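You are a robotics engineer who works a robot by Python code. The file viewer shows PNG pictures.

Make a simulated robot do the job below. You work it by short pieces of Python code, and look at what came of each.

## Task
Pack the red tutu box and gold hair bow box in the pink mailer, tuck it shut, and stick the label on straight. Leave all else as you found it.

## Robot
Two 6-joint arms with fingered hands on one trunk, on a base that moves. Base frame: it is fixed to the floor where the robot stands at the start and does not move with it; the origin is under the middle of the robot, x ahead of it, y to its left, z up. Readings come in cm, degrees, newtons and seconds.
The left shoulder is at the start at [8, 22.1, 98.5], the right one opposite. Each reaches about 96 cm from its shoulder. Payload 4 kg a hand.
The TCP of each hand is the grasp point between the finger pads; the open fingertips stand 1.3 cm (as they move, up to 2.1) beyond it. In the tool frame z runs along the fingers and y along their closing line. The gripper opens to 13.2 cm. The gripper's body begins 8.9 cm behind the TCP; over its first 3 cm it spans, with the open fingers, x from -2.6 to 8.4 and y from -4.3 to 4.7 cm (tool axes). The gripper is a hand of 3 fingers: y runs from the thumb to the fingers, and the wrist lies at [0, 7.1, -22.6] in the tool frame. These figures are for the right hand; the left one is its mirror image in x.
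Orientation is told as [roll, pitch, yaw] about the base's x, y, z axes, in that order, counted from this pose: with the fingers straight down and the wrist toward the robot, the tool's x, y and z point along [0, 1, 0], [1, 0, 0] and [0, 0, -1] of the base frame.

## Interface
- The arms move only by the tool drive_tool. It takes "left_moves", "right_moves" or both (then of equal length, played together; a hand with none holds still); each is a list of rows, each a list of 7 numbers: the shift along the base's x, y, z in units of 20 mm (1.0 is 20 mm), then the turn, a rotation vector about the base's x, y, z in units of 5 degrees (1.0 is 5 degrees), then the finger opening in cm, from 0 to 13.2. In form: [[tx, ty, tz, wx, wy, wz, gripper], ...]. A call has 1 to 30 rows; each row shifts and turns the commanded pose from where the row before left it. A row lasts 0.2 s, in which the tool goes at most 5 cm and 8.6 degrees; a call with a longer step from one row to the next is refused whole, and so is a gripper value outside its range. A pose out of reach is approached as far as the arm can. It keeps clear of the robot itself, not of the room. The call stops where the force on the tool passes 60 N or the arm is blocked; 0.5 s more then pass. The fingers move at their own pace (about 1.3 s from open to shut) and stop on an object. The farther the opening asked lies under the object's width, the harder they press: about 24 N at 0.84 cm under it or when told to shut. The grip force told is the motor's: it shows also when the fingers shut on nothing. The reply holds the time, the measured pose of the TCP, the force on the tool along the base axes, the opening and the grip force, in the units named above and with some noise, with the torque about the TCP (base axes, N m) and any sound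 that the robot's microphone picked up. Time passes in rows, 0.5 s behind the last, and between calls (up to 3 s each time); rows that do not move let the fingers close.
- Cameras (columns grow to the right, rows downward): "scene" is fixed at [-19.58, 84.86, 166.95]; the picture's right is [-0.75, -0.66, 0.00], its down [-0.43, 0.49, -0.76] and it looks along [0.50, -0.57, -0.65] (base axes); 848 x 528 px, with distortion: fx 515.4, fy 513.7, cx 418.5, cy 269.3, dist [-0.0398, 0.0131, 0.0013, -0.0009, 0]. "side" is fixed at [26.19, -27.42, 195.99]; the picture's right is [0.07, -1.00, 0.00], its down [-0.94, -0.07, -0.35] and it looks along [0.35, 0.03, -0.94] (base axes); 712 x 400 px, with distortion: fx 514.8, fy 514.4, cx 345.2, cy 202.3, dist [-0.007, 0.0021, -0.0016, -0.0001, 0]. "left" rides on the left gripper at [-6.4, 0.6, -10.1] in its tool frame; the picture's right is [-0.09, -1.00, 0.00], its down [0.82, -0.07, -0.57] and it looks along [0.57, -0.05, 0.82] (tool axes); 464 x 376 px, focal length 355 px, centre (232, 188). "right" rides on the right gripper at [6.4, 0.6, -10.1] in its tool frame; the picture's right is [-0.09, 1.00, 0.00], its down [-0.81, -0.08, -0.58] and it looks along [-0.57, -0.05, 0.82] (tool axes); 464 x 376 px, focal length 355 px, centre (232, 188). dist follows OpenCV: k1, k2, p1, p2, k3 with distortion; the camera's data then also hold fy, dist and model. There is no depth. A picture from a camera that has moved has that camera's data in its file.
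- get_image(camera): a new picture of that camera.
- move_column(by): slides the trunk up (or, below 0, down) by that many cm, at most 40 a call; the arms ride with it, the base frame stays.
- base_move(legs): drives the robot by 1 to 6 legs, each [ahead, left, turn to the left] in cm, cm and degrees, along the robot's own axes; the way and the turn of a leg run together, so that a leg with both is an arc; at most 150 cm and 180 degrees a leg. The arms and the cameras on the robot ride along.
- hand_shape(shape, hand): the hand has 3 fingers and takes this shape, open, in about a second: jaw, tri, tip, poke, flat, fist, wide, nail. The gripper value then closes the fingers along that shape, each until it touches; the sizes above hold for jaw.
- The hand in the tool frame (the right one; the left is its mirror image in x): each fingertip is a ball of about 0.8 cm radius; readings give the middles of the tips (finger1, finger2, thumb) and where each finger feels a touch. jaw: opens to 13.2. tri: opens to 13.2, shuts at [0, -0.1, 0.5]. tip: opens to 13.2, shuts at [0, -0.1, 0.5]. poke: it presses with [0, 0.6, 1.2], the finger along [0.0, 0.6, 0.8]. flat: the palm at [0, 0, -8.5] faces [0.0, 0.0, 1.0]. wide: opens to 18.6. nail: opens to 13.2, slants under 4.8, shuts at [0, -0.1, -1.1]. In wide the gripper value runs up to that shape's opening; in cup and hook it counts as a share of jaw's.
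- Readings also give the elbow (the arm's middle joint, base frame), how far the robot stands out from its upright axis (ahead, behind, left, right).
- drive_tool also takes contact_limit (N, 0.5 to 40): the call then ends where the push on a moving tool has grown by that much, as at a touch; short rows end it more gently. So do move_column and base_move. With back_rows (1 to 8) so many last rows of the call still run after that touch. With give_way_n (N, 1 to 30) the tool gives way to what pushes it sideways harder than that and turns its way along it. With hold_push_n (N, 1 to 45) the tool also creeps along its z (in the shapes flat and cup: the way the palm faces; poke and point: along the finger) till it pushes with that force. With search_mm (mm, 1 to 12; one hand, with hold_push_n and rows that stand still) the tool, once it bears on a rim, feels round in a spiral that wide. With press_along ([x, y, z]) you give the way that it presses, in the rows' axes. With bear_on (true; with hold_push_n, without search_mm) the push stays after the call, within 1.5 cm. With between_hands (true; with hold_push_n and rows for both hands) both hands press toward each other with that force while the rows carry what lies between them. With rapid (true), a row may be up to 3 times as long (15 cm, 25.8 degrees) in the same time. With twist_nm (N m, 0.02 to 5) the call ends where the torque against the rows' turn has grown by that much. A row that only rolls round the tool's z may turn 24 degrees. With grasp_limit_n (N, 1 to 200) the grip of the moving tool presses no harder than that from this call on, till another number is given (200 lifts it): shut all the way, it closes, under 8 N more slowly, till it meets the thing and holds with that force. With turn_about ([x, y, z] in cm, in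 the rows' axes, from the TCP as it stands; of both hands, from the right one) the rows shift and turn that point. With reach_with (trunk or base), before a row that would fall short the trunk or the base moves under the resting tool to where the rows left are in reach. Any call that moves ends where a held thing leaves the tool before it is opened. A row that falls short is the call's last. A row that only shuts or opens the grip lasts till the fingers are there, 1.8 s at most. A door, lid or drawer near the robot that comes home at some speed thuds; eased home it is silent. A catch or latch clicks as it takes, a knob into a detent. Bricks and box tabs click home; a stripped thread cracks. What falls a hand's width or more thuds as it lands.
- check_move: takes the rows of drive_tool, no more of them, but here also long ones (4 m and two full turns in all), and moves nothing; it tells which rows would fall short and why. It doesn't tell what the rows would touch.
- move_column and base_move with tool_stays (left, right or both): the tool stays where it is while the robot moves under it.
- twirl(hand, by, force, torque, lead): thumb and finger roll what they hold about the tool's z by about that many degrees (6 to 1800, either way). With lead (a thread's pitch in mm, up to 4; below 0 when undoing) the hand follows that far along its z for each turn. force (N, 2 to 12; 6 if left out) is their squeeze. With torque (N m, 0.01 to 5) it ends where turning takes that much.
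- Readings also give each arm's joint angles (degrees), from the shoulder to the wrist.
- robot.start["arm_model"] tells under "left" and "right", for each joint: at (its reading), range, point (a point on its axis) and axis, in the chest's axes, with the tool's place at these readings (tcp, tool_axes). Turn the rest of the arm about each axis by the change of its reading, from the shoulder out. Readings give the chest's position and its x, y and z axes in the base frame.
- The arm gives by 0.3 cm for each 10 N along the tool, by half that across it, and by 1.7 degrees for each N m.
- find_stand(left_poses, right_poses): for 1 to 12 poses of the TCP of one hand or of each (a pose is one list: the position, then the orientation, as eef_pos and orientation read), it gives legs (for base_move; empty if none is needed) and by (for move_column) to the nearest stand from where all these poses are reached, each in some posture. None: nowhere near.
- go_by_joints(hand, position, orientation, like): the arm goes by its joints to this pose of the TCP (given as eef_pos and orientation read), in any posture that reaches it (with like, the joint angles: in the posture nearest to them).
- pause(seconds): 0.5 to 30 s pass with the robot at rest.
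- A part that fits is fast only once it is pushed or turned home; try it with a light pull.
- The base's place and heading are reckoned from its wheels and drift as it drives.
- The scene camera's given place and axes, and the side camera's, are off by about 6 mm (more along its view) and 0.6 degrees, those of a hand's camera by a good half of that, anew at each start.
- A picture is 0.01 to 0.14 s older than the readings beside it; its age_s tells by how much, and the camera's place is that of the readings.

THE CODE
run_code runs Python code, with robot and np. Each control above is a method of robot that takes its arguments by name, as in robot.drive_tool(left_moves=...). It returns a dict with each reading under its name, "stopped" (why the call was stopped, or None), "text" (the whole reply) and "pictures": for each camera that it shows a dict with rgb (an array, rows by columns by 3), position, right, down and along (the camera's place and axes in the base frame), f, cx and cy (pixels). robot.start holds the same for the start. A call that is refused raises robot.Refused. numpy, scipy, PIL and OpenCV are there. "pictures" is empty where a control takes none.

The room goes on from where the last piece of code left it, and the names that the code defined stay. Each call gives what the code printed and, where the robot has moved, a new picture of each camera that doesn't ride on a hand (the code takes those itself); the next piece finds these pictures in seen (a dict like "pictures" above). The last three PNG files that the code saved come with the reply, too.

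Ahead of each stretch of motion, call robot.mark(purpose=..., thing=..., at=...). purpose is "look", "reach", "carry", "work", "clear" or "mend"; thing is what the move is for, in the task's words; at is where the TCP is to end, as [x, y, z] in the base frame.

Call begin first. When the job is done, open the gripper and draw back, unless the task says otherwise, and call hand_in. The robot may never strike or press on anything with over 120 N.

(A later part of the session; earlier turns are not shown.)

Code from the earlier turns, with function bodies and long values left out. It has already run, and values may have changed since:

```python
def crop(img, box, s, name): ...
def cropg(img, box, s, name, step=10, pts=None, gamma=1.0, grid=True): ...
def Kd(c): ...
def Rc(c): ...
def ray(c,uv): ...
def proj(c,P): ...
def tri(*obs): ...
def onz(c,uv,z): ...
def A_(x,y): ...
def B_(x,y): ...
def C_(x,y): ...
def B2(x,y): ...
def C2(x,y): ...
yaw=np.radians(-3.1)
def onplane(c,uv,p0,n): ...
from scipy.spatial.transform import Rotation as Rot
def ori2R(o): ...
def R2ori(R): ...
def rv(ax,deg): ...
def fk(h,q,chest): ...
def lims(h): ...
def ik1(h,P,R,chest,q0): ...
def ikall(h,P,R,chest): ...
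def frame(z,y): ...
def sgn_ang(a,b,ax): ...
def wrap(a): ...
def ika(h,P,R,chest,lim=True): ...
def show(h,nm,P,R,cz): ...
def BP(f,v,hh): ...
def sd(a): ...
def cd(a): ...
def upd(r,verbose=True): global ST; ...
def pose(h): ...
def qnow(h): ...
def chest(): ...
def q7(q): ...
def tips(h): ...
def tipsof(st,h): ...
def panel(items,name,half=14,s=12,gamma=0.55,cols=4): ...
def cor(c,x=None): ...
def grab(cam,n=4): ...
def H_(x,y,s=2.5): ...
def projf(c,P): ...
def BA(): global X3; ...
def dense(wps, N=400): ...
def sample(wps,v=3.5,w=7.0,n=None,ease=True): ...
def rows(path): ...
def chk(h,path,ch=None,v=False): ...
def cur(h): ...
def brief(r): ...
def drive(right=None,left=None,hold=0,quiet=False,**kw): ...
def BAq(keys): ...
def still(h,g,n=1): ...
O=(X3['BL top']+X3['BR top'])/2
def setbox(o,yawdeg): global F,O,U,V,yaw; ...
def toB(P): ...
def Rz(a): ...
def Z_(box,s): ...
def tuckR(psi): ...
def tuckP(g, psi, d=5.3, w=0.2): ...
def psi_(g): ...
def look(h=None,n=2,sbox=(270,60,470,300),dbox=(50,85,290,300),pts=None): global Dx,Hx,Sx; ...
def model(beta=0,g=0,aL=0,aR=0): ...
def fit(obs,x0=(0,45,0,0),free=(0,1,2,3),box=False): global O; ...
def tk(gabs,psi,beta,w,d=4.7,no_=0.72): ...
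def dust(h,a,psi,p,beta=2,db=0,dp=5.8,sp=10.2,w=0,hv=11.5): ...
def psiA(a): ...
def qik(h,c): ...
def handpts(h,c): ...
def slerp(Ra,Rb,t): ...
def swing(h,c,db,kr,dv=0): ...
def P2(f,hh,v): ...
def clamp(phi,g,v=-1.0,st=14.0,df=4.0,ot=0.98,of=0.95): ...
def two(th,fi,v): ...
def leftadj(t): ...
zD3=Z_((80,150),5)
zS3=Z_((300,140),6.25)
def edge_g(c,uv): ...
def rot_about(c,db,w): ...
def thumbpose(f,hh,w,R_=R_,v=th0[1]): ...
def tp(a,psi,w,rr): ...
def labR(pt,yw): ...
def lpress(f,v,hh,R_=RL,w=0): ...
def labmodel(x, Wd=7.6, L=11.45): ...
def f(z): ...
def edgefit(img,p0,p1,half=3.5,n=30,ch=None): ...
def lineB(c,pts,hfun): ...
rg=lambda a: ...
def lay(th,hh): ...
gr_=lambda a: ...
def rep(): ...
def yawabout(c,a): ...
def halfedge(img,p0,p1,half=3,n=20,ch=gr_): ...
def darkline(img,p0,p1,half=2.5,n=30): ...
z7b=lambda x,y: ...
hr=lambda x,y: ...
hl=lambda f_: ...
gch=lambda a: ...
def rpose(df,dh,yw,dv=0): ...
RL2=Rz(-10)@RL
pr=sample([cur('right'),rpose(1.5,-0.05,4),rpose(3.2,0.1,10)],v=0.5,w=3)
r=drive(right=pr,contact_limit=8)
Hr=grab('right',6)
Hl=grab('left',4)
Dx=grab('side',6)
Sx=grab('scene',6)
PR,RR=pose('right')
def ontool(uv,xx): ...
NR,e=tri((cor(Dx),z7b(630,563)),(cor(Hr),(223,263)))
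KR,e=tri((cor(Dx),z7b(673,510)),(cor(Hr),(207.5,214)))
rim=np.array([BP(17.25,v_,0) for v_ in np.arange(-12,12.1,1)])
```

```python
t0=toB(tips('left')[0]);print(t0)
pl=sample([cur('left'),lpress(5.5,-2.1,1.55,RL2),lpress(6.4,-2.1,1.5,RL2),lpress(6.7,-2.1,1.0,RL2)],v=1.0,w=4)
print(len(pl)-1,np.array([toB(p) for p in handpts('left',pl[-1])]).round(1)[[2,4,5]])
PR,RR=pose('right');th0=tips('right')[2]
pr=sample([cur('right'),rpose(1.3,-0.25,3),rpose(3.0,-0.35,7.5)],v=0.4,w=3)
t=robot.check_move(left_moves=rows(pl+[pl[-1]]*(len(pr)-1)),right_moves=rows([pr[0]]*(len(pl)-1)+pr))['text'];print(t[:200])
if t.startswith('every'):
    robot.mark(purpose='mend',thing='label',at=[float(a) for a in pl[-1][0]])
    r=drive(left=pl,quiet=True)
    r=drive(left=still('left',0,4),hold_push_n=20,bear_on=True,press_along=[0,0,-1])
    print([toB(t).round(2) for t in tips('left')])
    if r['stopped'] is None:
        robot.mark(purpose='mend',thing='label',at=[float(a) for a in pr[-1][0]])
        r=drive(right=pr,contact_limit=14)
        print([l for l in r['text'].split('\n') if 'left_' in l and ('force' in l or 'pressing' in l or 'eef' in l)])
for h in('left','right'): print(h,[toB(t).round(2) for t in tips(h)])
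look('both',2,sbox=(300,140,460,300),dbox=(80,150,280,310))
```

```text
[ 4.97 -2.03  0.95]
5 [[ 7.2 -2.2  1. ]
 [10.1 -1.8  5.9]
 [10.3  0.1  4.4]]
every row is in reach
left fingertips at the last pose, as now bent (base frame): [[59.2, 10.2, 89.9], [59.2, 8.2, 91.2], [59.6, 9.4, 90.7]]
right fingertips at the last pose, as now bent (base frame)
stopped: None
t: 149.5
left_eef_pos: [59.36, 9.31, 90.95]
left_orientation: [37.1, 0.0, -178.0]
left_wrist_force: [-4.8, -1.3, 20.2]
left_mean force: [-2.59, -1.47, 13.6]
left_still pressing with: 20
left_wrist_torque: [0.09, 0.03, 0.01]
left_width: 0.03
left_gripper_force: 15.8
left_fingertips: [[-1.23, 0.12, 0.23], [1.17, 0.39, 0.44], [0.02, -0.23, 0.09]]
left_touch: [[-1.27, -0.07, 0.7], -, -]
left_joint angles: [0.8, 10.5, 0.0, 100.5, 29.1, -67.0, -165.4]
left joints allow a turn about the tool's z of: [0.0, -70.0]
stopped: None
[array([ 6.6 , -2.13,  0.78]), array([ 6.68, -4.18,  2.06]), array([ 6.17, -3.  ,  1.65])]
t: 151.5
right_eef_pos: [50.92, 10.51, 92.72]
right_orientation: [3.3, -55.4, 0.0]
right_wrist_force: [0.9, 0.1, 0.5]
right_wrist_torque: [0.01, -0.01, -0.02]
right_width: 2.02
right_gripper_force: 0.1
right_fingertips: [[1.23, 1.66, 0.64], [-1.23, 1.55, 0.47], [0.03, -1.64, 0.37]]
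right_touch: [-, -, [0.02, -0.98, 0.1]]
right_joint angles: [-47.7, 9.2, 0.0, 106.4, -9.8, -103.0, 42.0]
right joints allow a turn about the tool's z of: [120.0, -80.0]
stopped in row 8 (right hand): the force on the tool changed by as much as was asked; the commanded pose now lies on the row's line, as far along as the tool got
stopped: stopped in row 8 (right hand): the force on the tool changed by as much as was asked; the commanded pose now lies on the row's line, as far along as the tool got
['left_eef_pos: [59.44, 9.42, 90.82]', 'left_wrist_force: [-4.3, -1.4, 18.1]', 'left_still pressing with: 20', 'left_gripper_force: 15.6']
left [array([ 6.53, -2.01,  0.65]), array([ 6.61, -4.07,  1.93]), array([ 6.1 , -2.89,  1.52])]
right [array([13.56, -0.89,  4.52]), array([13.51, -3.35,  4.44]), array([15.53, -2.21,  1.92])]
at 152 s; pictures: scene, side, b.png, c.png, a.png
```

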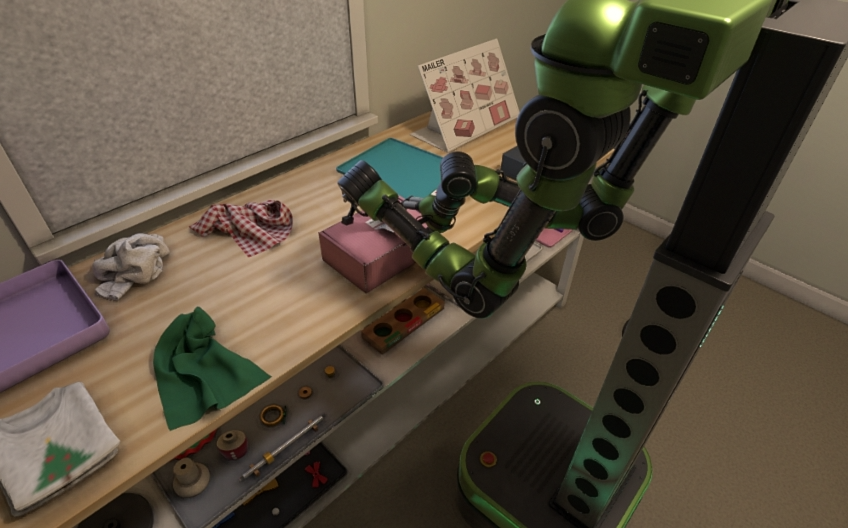

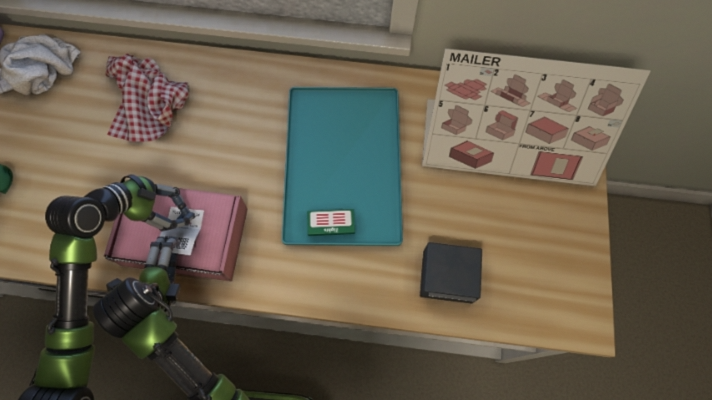

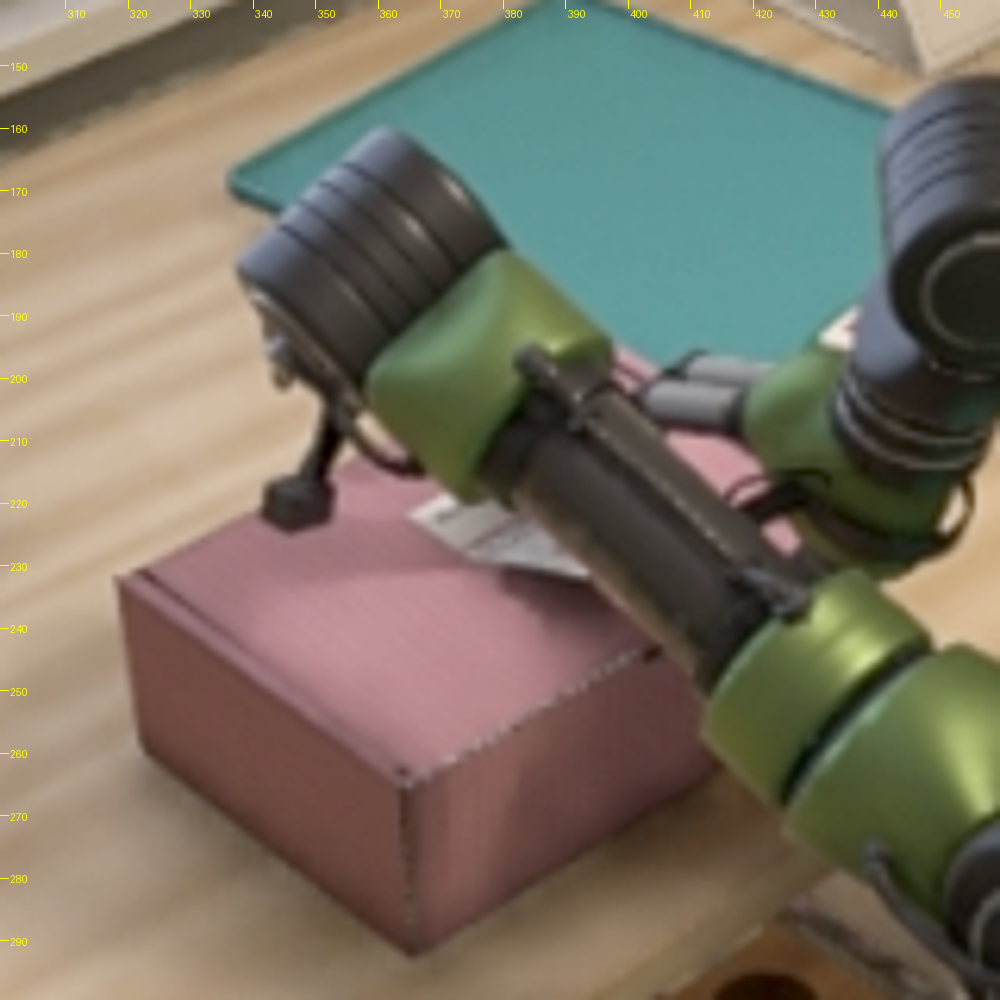

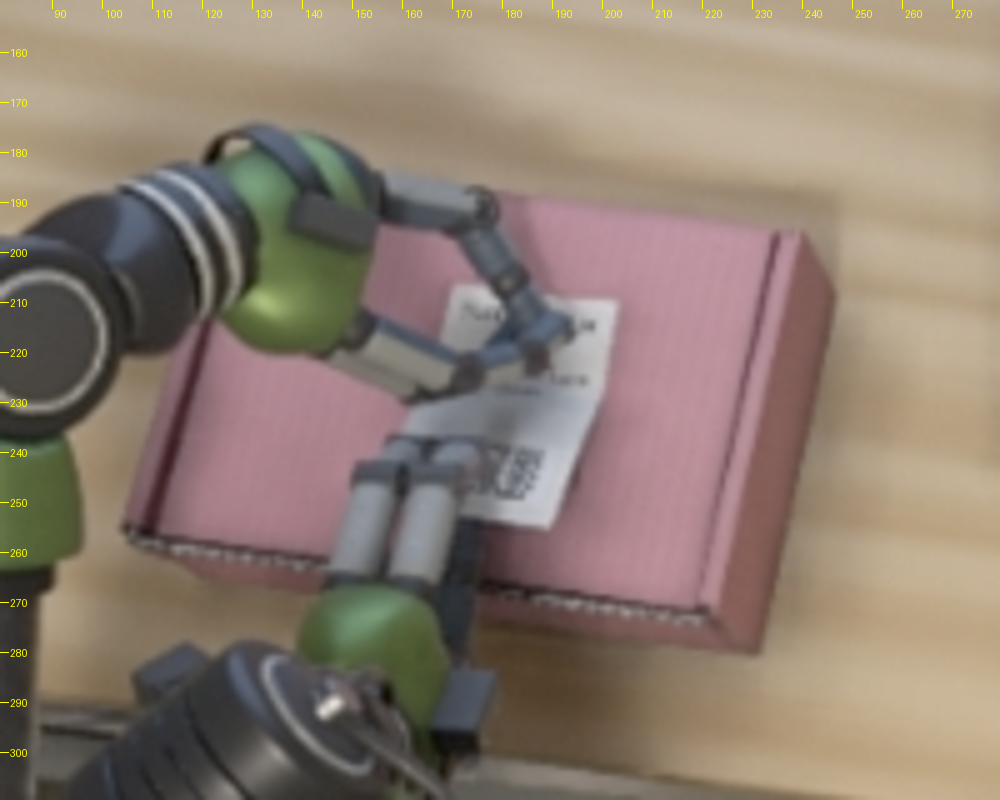

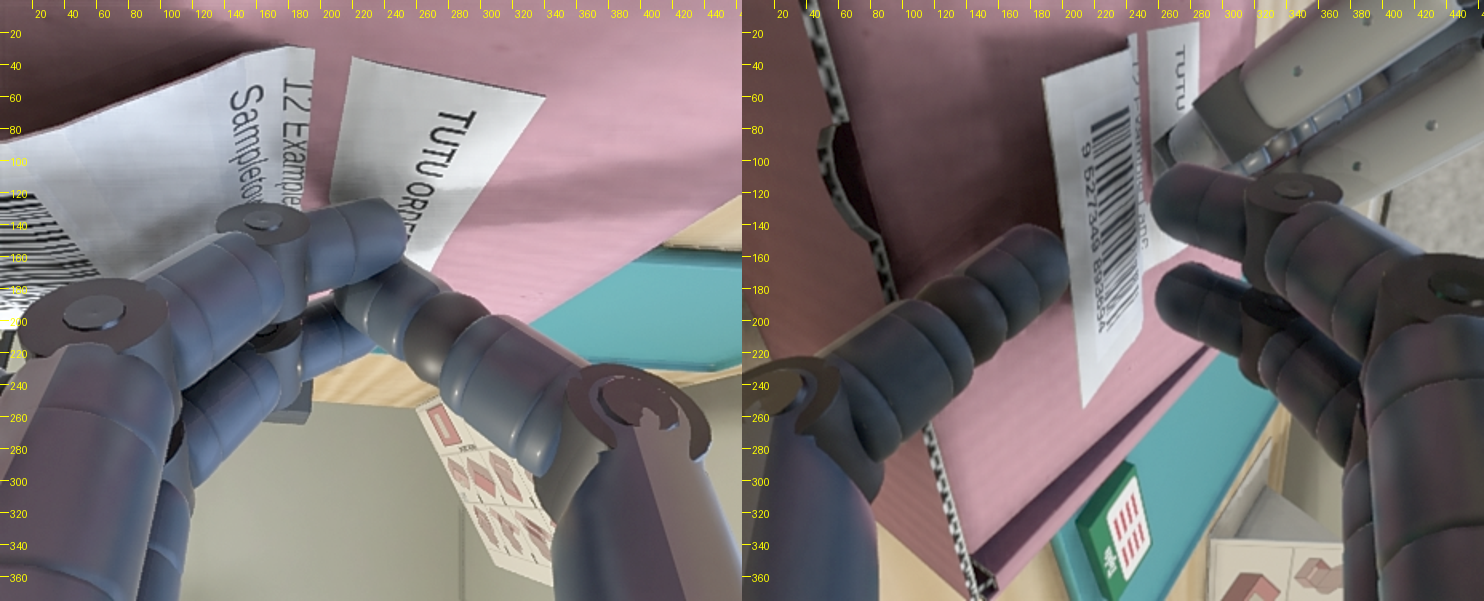

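```python
Hr=grab('right',6);Dx=grab('side',6);Sx=grab('scene',4)
x=fit([(Dx,'rimFL',zD3(123,527)),(Dx,'rimBR',zD3(803,231)),(Dx,'rimFR',zD3(722,613)),(Sx,'rimFL',zS3(402,778)),(Sx,'rimBL',zS3(116,581))],x0=(92,90,90,90),free=(),box=True)
PR,RR=pose('right')
hq=lambda x,y:np.array([(x-742)/1.6-.5,y/1.6-.5])
NR,e=tri((cor(Dx),zD3(550,529)),(cor(Hr),hq(1083,408)));print('NR',toB(NR).round(2),np.round(e,2))
print('NL',toB(onz(cor(Hr),hq(1042,78),NR[2])).round(2))
print('FR',toB(onz(cor(Dx),zD3(618,300),O[2]-0.1)).round(2),'FL',toB(onz(cor(Dx),zD3(453,284),O[2]-0.1)).round(2))
tc=PR+RR@np.array([0.02,-0.98,0.1]);print('touch',toB(tc).round(2),[toB(t).round(2) for t in tips('right')])
cropg(Hr['rgb'],(130,100,270,280),6,'a.png',step=10,gamma=0.45,pts=proj(cor(Hr),np.array([tc,tips('right')[2]])))
cropg(Dx['rgb'],(100,170,250,290),7,'c.png',gamma=0.8)
print(r['text'])
```

```text
beta,g,aL,aR,dx,dy,dyaw [92.   90.   90.   90.   -0.1  -0.14 -0.18] res [ 0.2 -0.   0.1 -0.1 -0.6 -0.6 -0.1  0.5  0.9 -0.2]
NR [15.16 -5.8   2.5 ] [0.19 0.19]
NL [15.14  1.75  2.5 ]
FR [ 4.29 -5.51 -0.1 ] FL [ 4.56  1.86 -0.1 ]
touch [15.28 -2.13  2.61] [array([13.47, -0.78,  4.52]), array([13.41, -3.25,  4.44]), array([15.43, -2.11,  1.92])]
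t: 151.5
left_eef_pos: [59.44, 9.42, 90.82]
left_orientation: [37.0, 0.0, -178.0]
left_wrist_force: [-4.3, -1.4, 18.1]
left_still pressing with: 20
left_wrist_torque: [0.11, 0.08, 0.0]
left_width: 0.03
left_gripper_force: 15.6
left_shape: jaw
left_fingertips: [[-1.23, 0.12, 0.23], [1.17, 0.39, 0.44], [0.02, -0.23, 0.09]]
left_touch: [[-1.29, -0.07, 0.83], -, -]
left_joint angles: [0.8, 10.5, 0.0, 100.6, 29.0, -67.1, -165.3]
left_elbow: [18.49, 22.05, 100.32]
right_eef_pos: [50.92, 10.51, 92.72]
right_orientation: [3.3, -55.4, 0.0]
right_wrist_force: [0.9, 0.1, 0.5]
right_wrist_torque: [0.01, -0.01, -0.02]
right_width: 2.02
right_gripper_force: 0.1
right_shape: wide
right_fingertips: [[1.23, 1.66, 0.64], [-1.23, 1.55, 0.47], [0.03, -1.64, 0.37]]
right_touch: [-, -, [0.02, -0.98, 0.1]]
right_joint angles: [-47.7, 9.2, 0.0, 106.4, -9.8, -103.0, 42.0]
right_elbow: [14.54, -14.79, 100.0]
right joints allow a turn about the tool's z of: [120.0, -80.0]
trunk travel left (down, up): [-61.6, 22.4]
robot x, y, heading: [0.39, 0.02, -0.2]
stands out: [64.6, 29.0, 29.4, 32.2]
chest position: [0.08, 0.08, 136.3]
chest axes: [[1.0, 0.0002, 0.0003], [-0.0002, 1.0, -0.0003], [-0.0003, 0.0003, 1.0]]
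stopped in row 8 (right hand): the force on the tool changed by as much as was asked; the commanded pose now lies on the row's line, as far along as the tool got
at 152 s; pictures: a.png, c.png
```

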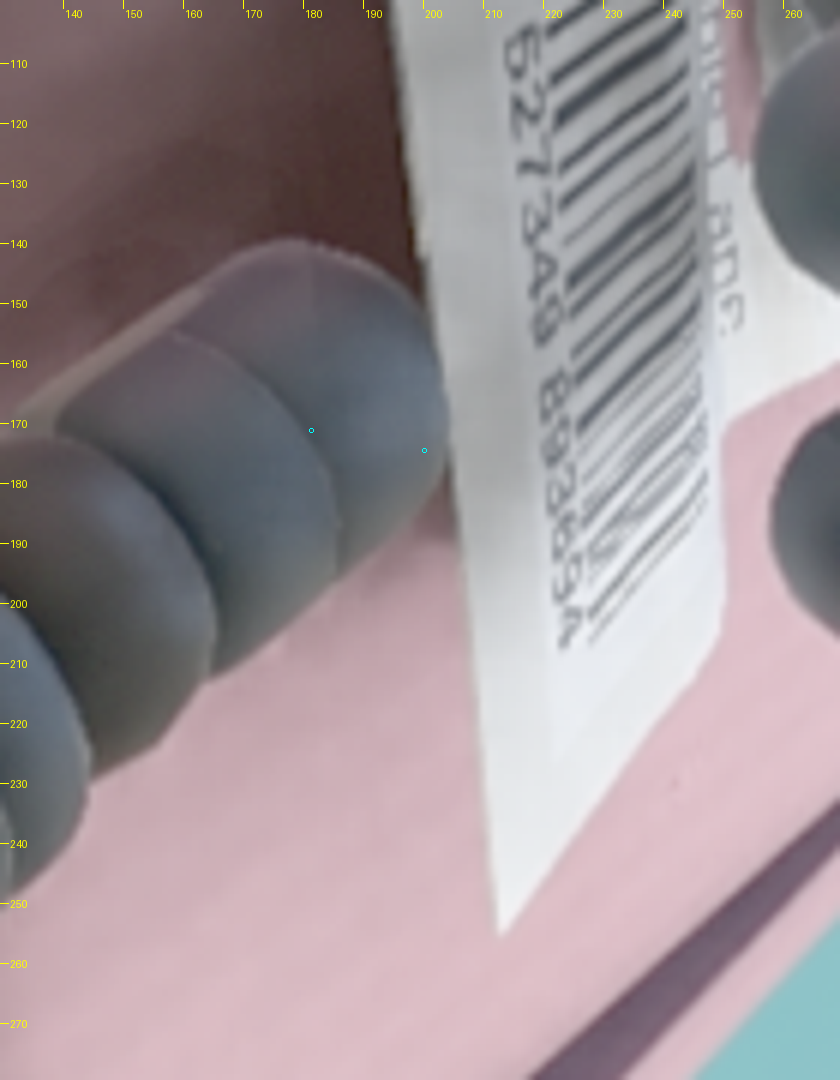

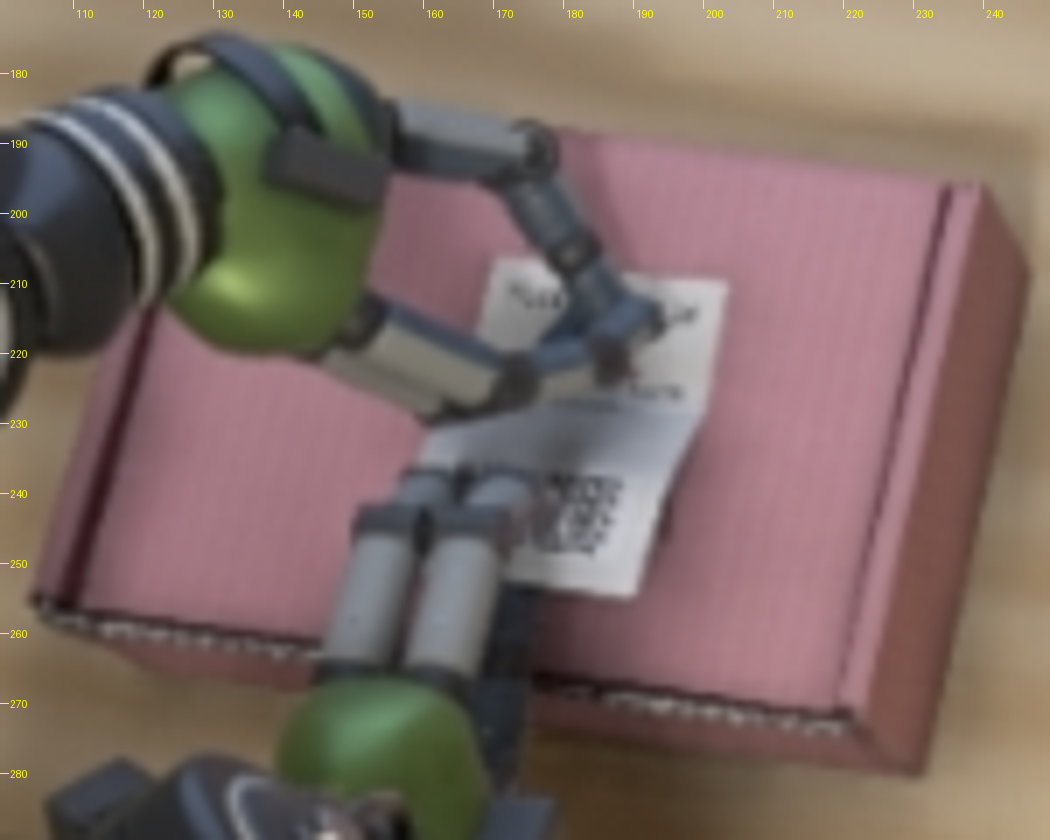

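```python
PR,RR=pose('right');th0=tips('right')[2]
pa=sample([cur('right'),rpose(1.4,0,2.5)],v=0.2,w=3,ease=False)
pb=sample([pa[-1],rpose(2.6,0.15,5)],v=0.45,w=3,ease=False)
pr=pa+pb[1:]
t=robot.check_move(right_moves=rows(pr))['text'];print(len(pr)-1,t[:100])
if t.startswith('every'):
    robot.mark(purpose='mend',thing='label',at=[float(a) for a in pr[-1][0]])
    r=drive(right=pr,contact_limit=15)
    print([l for l in r['text'].split('\n') if 'left_' in l and ('force' in l or 'pressing' in l or 'eef' in l)])
for h in('left','right'): print(h,[toB(t).round(2) for t in tips(h)])
look('both',2,sbox=(300,140,460,300),dbox=(80,150,280,310))
```

```text
11 every row is in reach
right fingertips at the last pose, as now bent (base frame): [[49.8, 12.1, 93.
t: 155.6
right_eef_pos: [48.45, 10.65, 92.83]
right_orientation: [3.2, -55.0, 5.5]
right_wrist_force: [0.1, 0.1, 0.4]
right_wrist_torque: [0.04, 0.02, 0.01]
right_width: 1.79
right_gripper_force: 0.0
right_fingertips: [[1.23, 1.66, 0.64], [-1.23, 1.55, 0.47], [0.0, -1.76, 0.37]]
right_joint angles: [-48.9, 6.0, 0.0, 111.0, -8.6, -104.1, 37.8]
right joints allow a turn about the tool's z of: [120.0, -220.0]
stopped: None
['left_eef_pos: [59.41, 9.43, 90.88]', 'left_wrist_force: [-3.2, -0.8, 20.6]', 'left_still pressing with: 20', 'left_gripper_force: 16.0']
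left [array([ 6.46, -1.87,  0.71]), array([ 6.54, -3.93,  1.99]), array([ 6.03, -2.75,  1.58])]
right [array([16.07, -0.66,  4.62]), array([15.78, -3.11,  4.55]), array([17.98, -2.22,  1.93])]
at 156 s; pictures: scene, side, b.png, c.png, a.png
```

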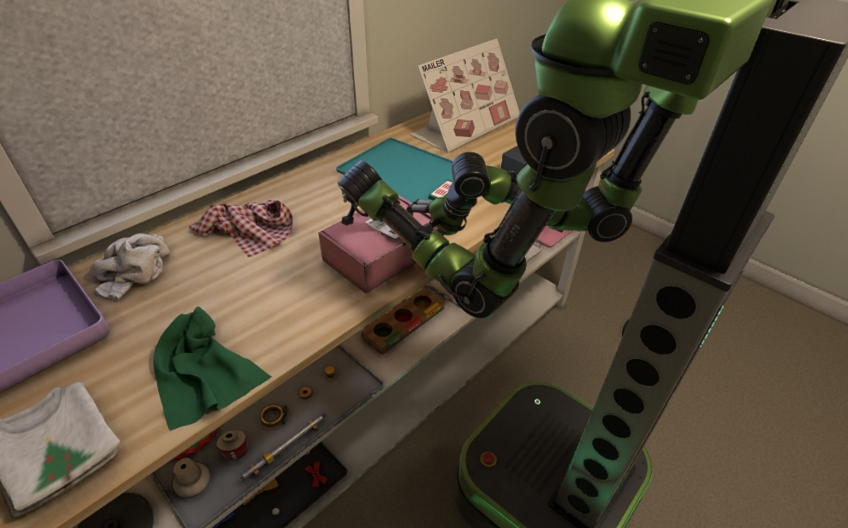

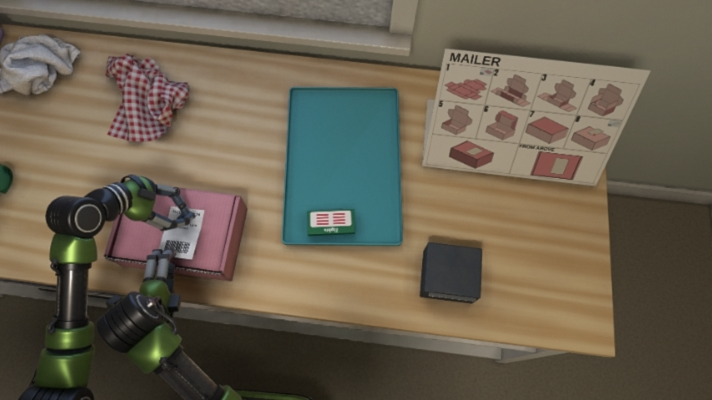

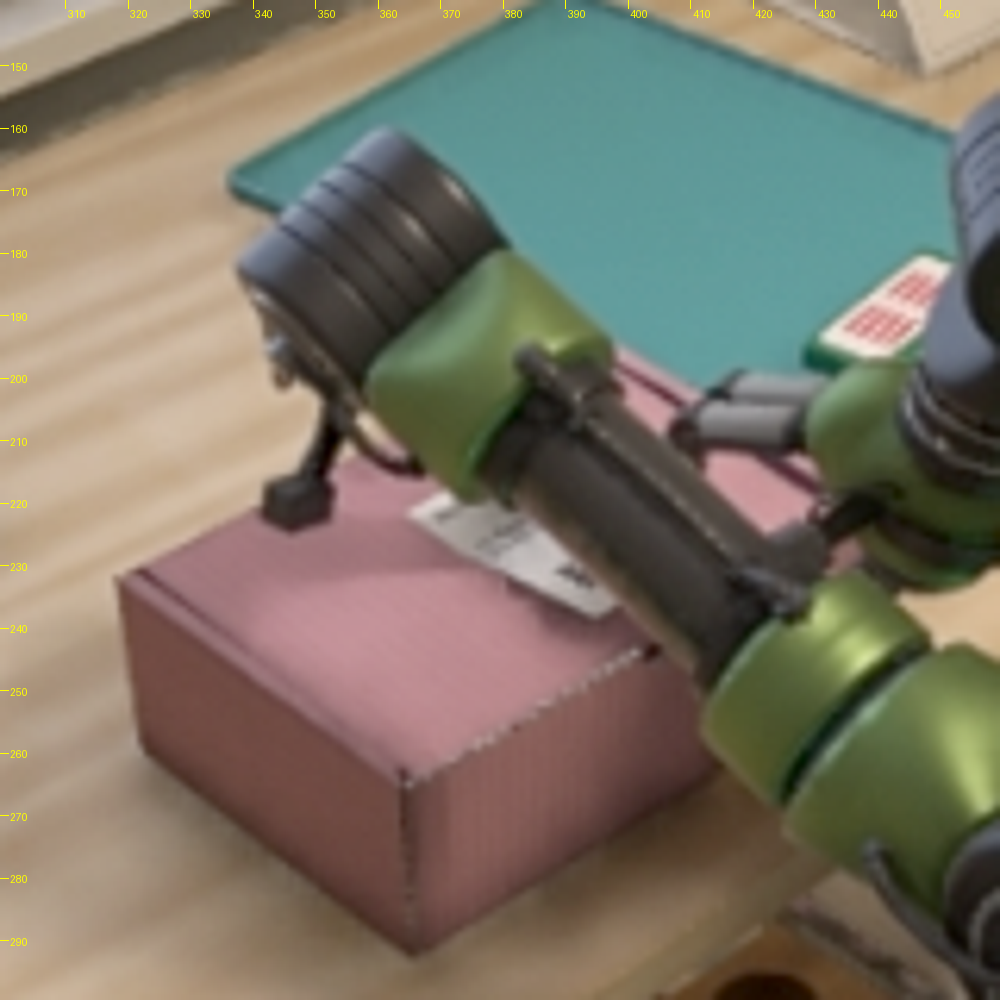

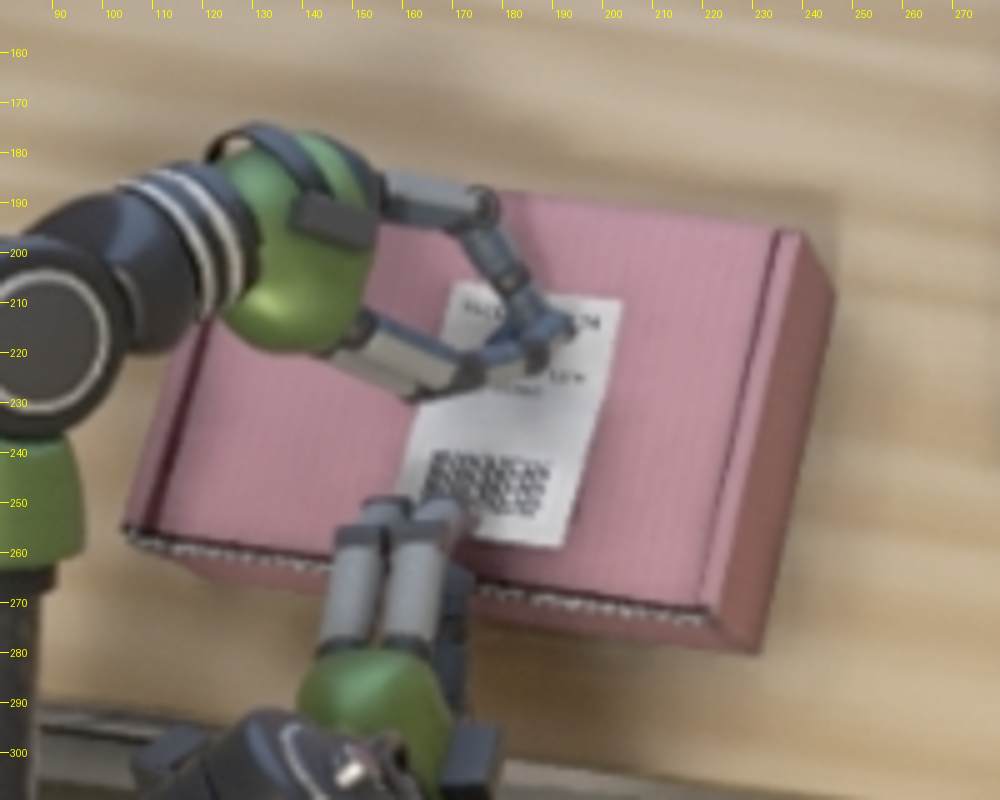

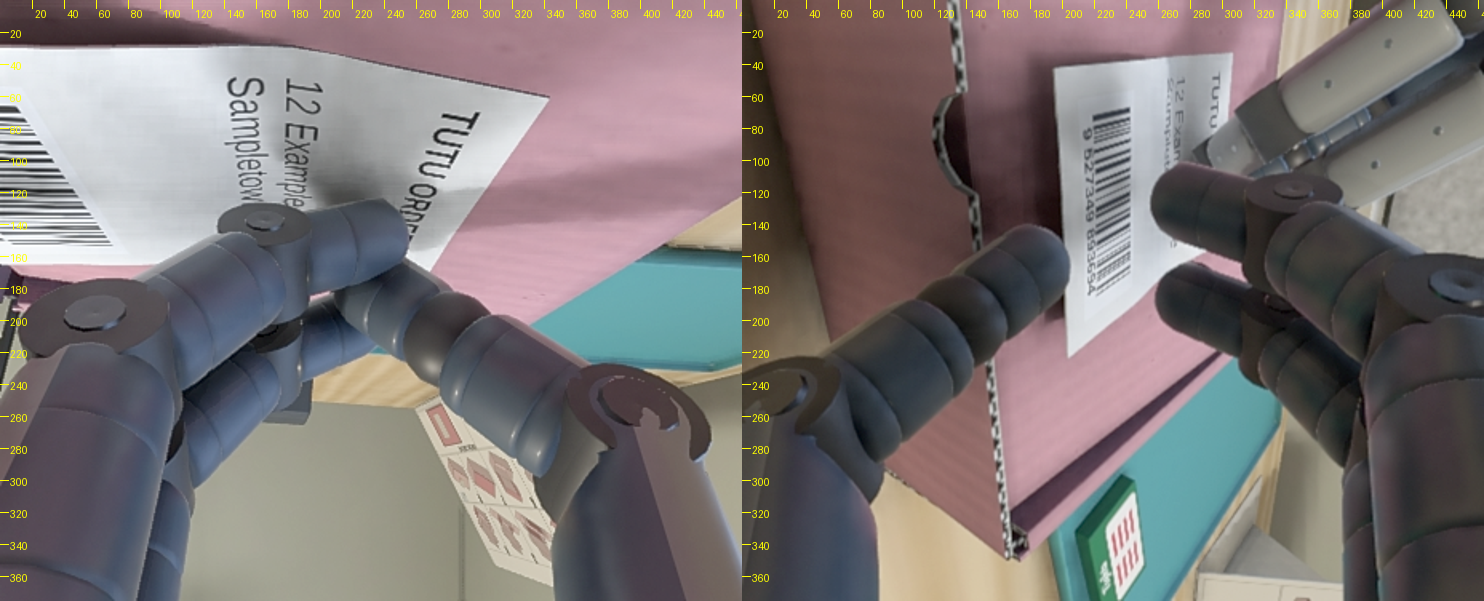

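```python
Hr=Hx['right'];Hl=Hx['left']
NR,e=tri((cor(Dx),zD3(562,548)),(cor(Hr),hq(1068,358)));print('NR',toB(NR).round(2),np.round(e,2))
print('NL',toB(onz(cor(Hr),hq(1054,68),NR[2])).round(2))
print('FR',toB(onz(cor(Dx),zD3(622,300),O[2]-0.1)).round(2),'FL',toB(onz(cor(Dx),zD3(455,281),O[2]-0.1)).round(2), toB(onz(cor(Hr),hq(1232,53),O[2]-0.1)).round(2))
pe=halfedge(Hr['rgb'],hq(1055,80),hq(1062,220),half=3,n=25,ch=gch);pe2=halfedge(Hr['rgb'],hq(1066,305),hq(1068,350),half=3,n=8,ch=gch);print('R near edge',lineB(Hr,np.r_[pe,pe2],lambda f_:toB(NR)[2]))
print('R rim',lineB(Hr,np.array([hq(954,10),hq(958,80),hq(975,215),hq(993,400),hq(1007,540)]),lambda f_:0))
print(lims('left'))
R0=np.array([[0,1,0],[1,0,0],[0,0,-1.]])
def RE(r_,p_,y_): return Rot.from_euler('xyz',[r_,p_,y_],degrees=True).as_matrix()@R0
print(np.abs(RE(37,0,-178)-pose('left')[1]).max())
def l2(f_,v_,h_,R_,w=0): return (BP(f_,v_,h_)-R_@np.array([0,0.3,0.4]),R_,w)
for yw in (-178,-170,-160):
    for f_ in (10,13.8): print(yw,f_,chk('left',[l2(f_,-2,0.8,RE(0,0,yw))]*2)[0].round())
```

```text
NR [15.62 -5.92  0.65] [0.08 0.08]
NL [15.69  1.71  0.65]
FR [ 4.26 -5.68 -0.1 ] FL [ 4.41  1.81 -0.1 ] [ 4.84  1.86 -0.1 ]
R near edge (array([15.6 , -1.3 ,  0.65]), 1.05)
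R rim (array([17.84, -2.93,  0.  ]), 0.12)
(array([-107.,  -66.,    2., -164., -115., -172.]), array([107., 124., 147., 164., 115., 172.]))
0.001745328365898309
left rows 1 qmin [ -16.   11.  107.  -12.  -80. -164.] qmax [ -16.   11.  107.  -12.  -80. -164.] margin [ 91.  77.  40. 152.  35.   8.] maxstep 0.0
-178 10 [ -16.   11.  107.  -12.  -80. -164.]
left rows 1 qmin [ -18.    6.  114.  -13.  -82. -163.] qmax [ -18.    6.  114.  -13.  -82. -163.] margin [ 89.  72.  33. 151.  33.   9.] maxstep 0.0
-178 13.8 [ -18.    6.  114.  -13.  -82. -163.]
left rows 1 qmin [ -17.   11.  107.  -17.  -82. -156.] qmax [ -17.   11.  107.  -17.  -82. -156.] margin [ 90.  77.  40. 147.  33.  16.] maxstep 0.0
-170 10 [ -17.   11.  107.  -17.  -82. -156.]
left rows 1 qmin [ -19.    6.  113.  -18.  -84. -155.] qmax [ -19.    6.  113.  -18.  -84. -155.] margin [ 88.  72.  34. 146.  31.  17.] maxstep 0.0
-170 13.8 [ -19.    6.  113.  -18.  -84. -155.]
left rows 1 qmin [ -19.   12.  105.  -24.  -85. -146.] qmax [ -19.   12.  105.  -24.  -85. -146.] margin [ 88.  78.  42. 140.  30.  26.] maxstep 0.0
-160 10 [ -19.   12.  105.  -24.  -85. -146.]
left rows 1 qmin [ -20.    7.  112.  -25.  -87. -146.] qmax [ -20.    7.  112.  -25.  -87. -146.] margin [ 87.  73.  35. 139.  28.  26.] maxstep 0.0
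-160 13.8 [ -20.    7.  112.  -25.  -87. -146.]
at 156 s; pictures: none, as the robot has not moved
```

```python
RU=RE(0,0,-178)
PR,RR=pose('right')
Rend=RE(0,-45,20)
pr=sample([cur('right'),(PR+np.array([0,-3,2.5]),Rz(2)@RR,1.8),(np.array([49.5,-3,99.5]),RE(2,-51,13),4),(np.array([51,-15,103]),Rend,11)],v=3.2,w=6)
n=len(pr)-1
cl=cur('left')
pl1=sample([cl,(cl[0]+np.array([0,0,1.3]),cl[1],0)],n=3,ease=False)
pl2=sample([pl1[-1],l2(8.3,-2.3,2.9,RE(20,0,-178)),l2(9.8,-2.0,2.2,RE(4,0,-178)),l2(10.0,-2.0,1.15,RU)],n=n-2)
pl=pl1+pl2[1:]; pr=pr+[pr[-1]]*(len(pl)-len(pr))
print(n,len(pl),len(pr))
print('low left',np.array([min(toB(p)[2] for p in handpts('left',c)[:3]) for c in pl]).round(1))
print('gap',np.array([min(np.linalg.norm(a-b) for a in handpts('left',c) for b in handpts('right',d)) for c,d in zip(pl,pr)]).round(1))
t=robot.check_move(left_moves=rows(pl),right_moves=rows(pr))['text'];print(t[:400])
chk('left',pl);chk('right',pr)
print(np.abs(np.array(rows(pl))[:,3:6]).max()*5)
```

```text
11 13 13
low left [0.5 0.9 1.4 1.8 1.9 2.1 2.3 2.4 2.4 2.3 2.1 1.6 1.1]
gap [ 5.8  5.9  6.2  7.2  8.9 10.9 13.2 15.8 18.5 21.3 22.7 22.  21.2]
right hand would fall short: row 5, 6, 7, 8, 9, 10 (row 5: joint 5 at its end (1 is at the shoulder); short by 1.8 cm and 1.0 degrees; the last pose is in reach with the trunk moved by 15.0 cm; with reach_with the robot looks for a place from which the rows are in reach)
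left fingertips at the last pose, as now bent (base frame): [[55.9, 11.6, 89.6], [55.8, 9.1, 89.4], [56.3, 10.4, 89.7]]
right fi
left rows 12 qmin [ -16.   11.  100.  -12.  -81. -166.] qmax [   1.   11.  109.   29.  -67. -163.] margin [ 91.  77.  38. 135.  34.   6.] maxstep 5.6
right rows 12 qmin [ -49.    2.  111.   -9. -136.  -13.] qmax [  -6.    7.  134.    2. -104.   38.] margin [ 58.  68.  13. 155. -21. 134.] maxstep 6.3
5.135952035082097
at 156 s; pictures: scene, side
```

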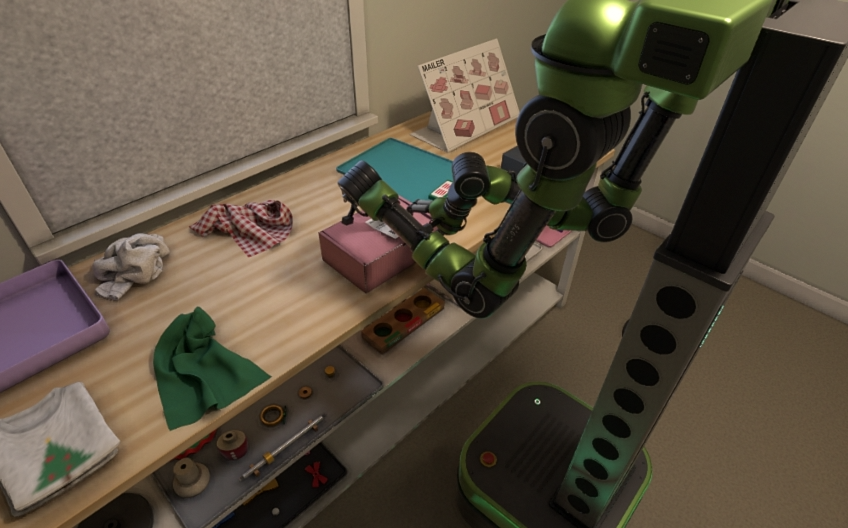

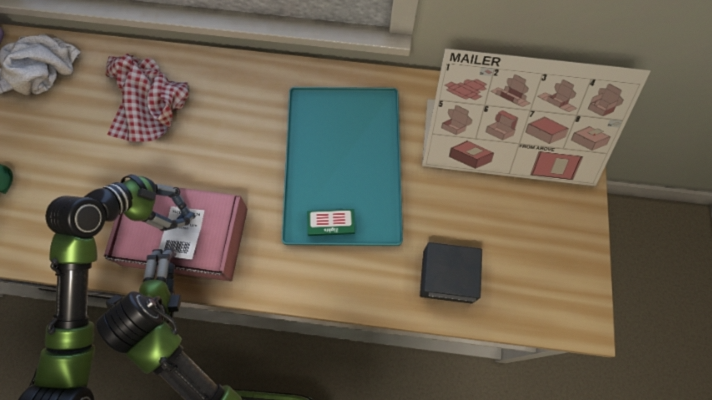

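```python
pr=sample([cur('right'),(PR+np.array([0,-3,1.8]),RE(3,-49,7),1.8),(np.array([50,-3,97.5]),RE(2,-34,12),4),(np.array([52,-15,99]),RE(0,-12,15),11)],v=3.0,w=5.5)
pl2=sample([pl1[-1],l2(8.3,-2.3,2.9,RE(20,0,-178)),l2(9.8,-2.0,2.2,RE(4,0,-178)),l2(10.0,-2.0,1.15,RU)],n=len(pr)-3)
pl=pl1+pl2[1:]; pr=pr+[pr[-1]]*(len(pl)-len(pr))
print('gap',np.array([min(np.linalg.norm(a-b) for a in handpts('left',c) for b in handpts('right',d)) for c,d in zip(pl,pr)]).round(1))
print('low right',np.array([min(toB(p)[2] for p in handpts('right',c)) for c in pr]).round(1))
t=robot.check_move(left_moves=rows(pl),right_moves=rows(pr))['text'];print(t[:300]);chk('right',pr)
if t.startswith('every'):
    robot.mark(purpose='work',thing='label',at=[float(a) for a in pl[-1][0]])
    r=drive(left=pl,right=pr)
    if r['stopped'] is None:
        r=drive(left=still('left',0,5),hold_push_n=12)
    print([toB(t).round(2) for t in tips('left')])
    look('left',2,sbox=(300,140,460,300),dbox=(80,150,280,310))
```

```text
gap [ 5.8  5.9  6.   6.8  7.9  9.4 11.3 13.4 15.6 17.9 20.1 19.8 19.1 18.3]
low right [2.  2.5 3.6 4.6 5.3 5.8 6.2 6.6 6.9 7.2 7.6 7.9 8.1 8.1]
left hand would fall short: row 13 (row 13: the arm would meet the other arm; short by 0.6 cm and 2.0 degrees; no clear posture reaches the last pose from here; it does with the base 7.1 cm ahead and -7.1 to the left; it does with the tool turned by [-15.0, -1.0, 0.0] degrees about the base axes; wi
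right rows 13 qmin [ -49.    6.  107.   -9. -158.  -12.] qmax [  -9.   23.  120.    5. -104.   38.] margin [ 58.  72.  27. 155. -43. 134.] maxstep 6.4
at 156 s; pictures: scene, side
```

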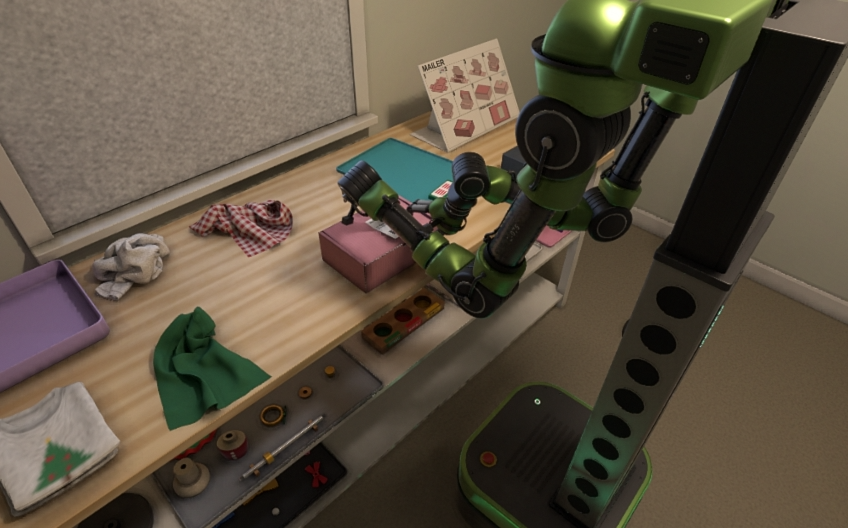

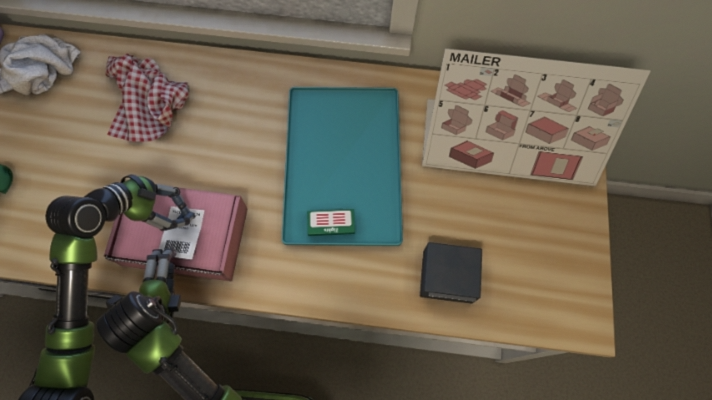

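```python
pr=sample([cur('right'),(PR+np.array([0.3,-3,2.0]),RE(3,-56,7),1.8),(np.array([51,-4,96.5]),RE(2,-61,10),2.5),(np.array([55,-17,97]),RE(0,-65,12),11)],v=3.0,w=5.5)
pl2=sample([pl1[-1],l2(8.3,-2.3,2.9,RE(20,0,-178)),l2(9.8,-2.0,2.2,RE(4,0,-178)),l2(10.0,-2.0,1.15,RU)],n=len(pr)-3)
pl=pl1+pl2[1:]; pr=pr+[pr[-1]]*(len(pl)-len(pr))
print('gap',np.array([min(np.linalg.norm(a-b) for a in handpts('left',c) for b in handpts('right',d)) for c,d in zip(pl,pr)]).round(1))
print('thumb knuckle',np.array([toB(c[0]+c[1]@np.array([0,-4.9-(c[2]-1.8)*.4,-3.85])) for c in pr]).round(1))
t=robot.check_move(left_moves=rows(pl),right_moves=rows(pr))['text'];print(t[:300]);chk('right',pr)
if t.startswith('every'):
    robot.mark(purpose='work',thing='label',at=[float(a) for a in pl[-1][0]])
    r=drive(left=pl,right=pr)
    if r['stopped'] is None:
        r=drive(left=still('left',0,5),hold_push_n=12)
    print([toB(t).round(2) for t in tips('left')])
    look('left',2,sbox=(300,140,460,300),dbox=(80,150,280,310))
```

```text
gap [ 5.8  5.9  5.9  6.7  8.3 10.2 12.4 14.8 17.3 19.3 20.8 22.  22.6 22.6]
thumb knuckle [[ 23.1  -3.3   1.8]
 [ 23.   -4.1   2.4]
 [ 22.7  -5.9   3.5]
 [ 22.1  -8.7   4.1]
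 [ 21.4 -11.5   4.4]
 [ 20.6 -14.3   4.6]
 [ 19.8 -17.1   4.6]
 [ 19.  -19.9   4.5]
 [ 18.3 -22.7   4.1]
 [ 17.6 -25.5   3.5]
 [ 16.8 -28.2   2.7]
 [ 16.2 -30.3   2. ]
 [ 16.  -31.2   1.6]
 [ 16.  -31.2   1.6]]
every row is in reach
left fingertips at the last pose, as now bent (base frame): [[55.9, 11.6, 89.6], [55.8, 9.2, 89.4], [56.3, 10.4, 89.7]]
right fingertips at the last pose, as now bent (base frame): [[56.0, -15.5, 98.3], [56.4, -17.8, 98.2], [54.7, -17.0, 95.2]]
right rows 13 qmin [ -49.   -9.  111.   -9. -106.   -8.] qmax [ -3.   6. 130.   4. -96.  38.] margin [ 58.  57.  17. 155.   9. 134.] maxstep 5.5
t: 159.2
left_eef_pos: [56.01, 10.32, 90.09]
left_orientation: [-0.2, -0.1, -177.7]
left_wrist_force: [-0.5, 0.7, 5.1]
left_wrist_torque: [-0.04, 0.03, -0.02]
left_width: 0.03
left_gripper_force: 16.3
left_fingertips: [[-1.14, 0.2, 0.35], [1.16, 0.22, 0.28], [0.02, -0.23, 0.09]]
left_joint angles: [-16.5, 10.7, 0.0, 107.1, -12.2, -79.8, -163.2]
right_eef_pos: [55.08, -16.91, 96.91]
right_orientation: [0.2, -64.6, 12.1]
right_wrist_force: [-0.1, -0.2, -0.1]
right_wrist_torque: [-0.02, -0.06, -0.02]
right_width: 11.01
right_gripper_force: 0.1
right_fingertips: [[1.22, 6.28, 0.51], [-1.2, 6.29, 0.48], [-0.02, -6.33, 0.45]]
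right_joint angles: [-2.9, -7.8, 0.0, 128.7, 4.0, -96.4, -8.0]
left joints allow a turn about the tool's z of: [0.0, -70.0]
right joints allow a turn about the tool's z of: [180.0, -150.0]
stopped: None
t: 160.3
left_eef_pos: [55.99, 10.32, 90.06]
left_orientation: [-0.1, 0.0, -177.7]
left_wrist_force: [-3.3, 1.3, 12.8]
left_mean force: [-1.97, 0.91, 10.06]
left_wrist_torque: [-0.05, 0.04, 0.01]
left_width: 0.03
left_gripper_force: 16.4
left_fingertips: [[-1.14, 0.2, 0.35], [1.16, 0.22, 0.28], [0.02, -0.23, 0.09]]
left_joint angles: [-16.4, 10.7, 0.0, 106.9, -12.1, -79.5, -163.3]
left joints allow a turn about the tool's z of: [0.0, -80.0]
stopped: None
[array([10.04, -0.9 ,  0.47]), array([ 9.83, -3.19,  0.53]), array([ 9.5 , -2.01,  0.73])]
at 160 s; pictures: scene, side, b.png, c.png, a.png
```

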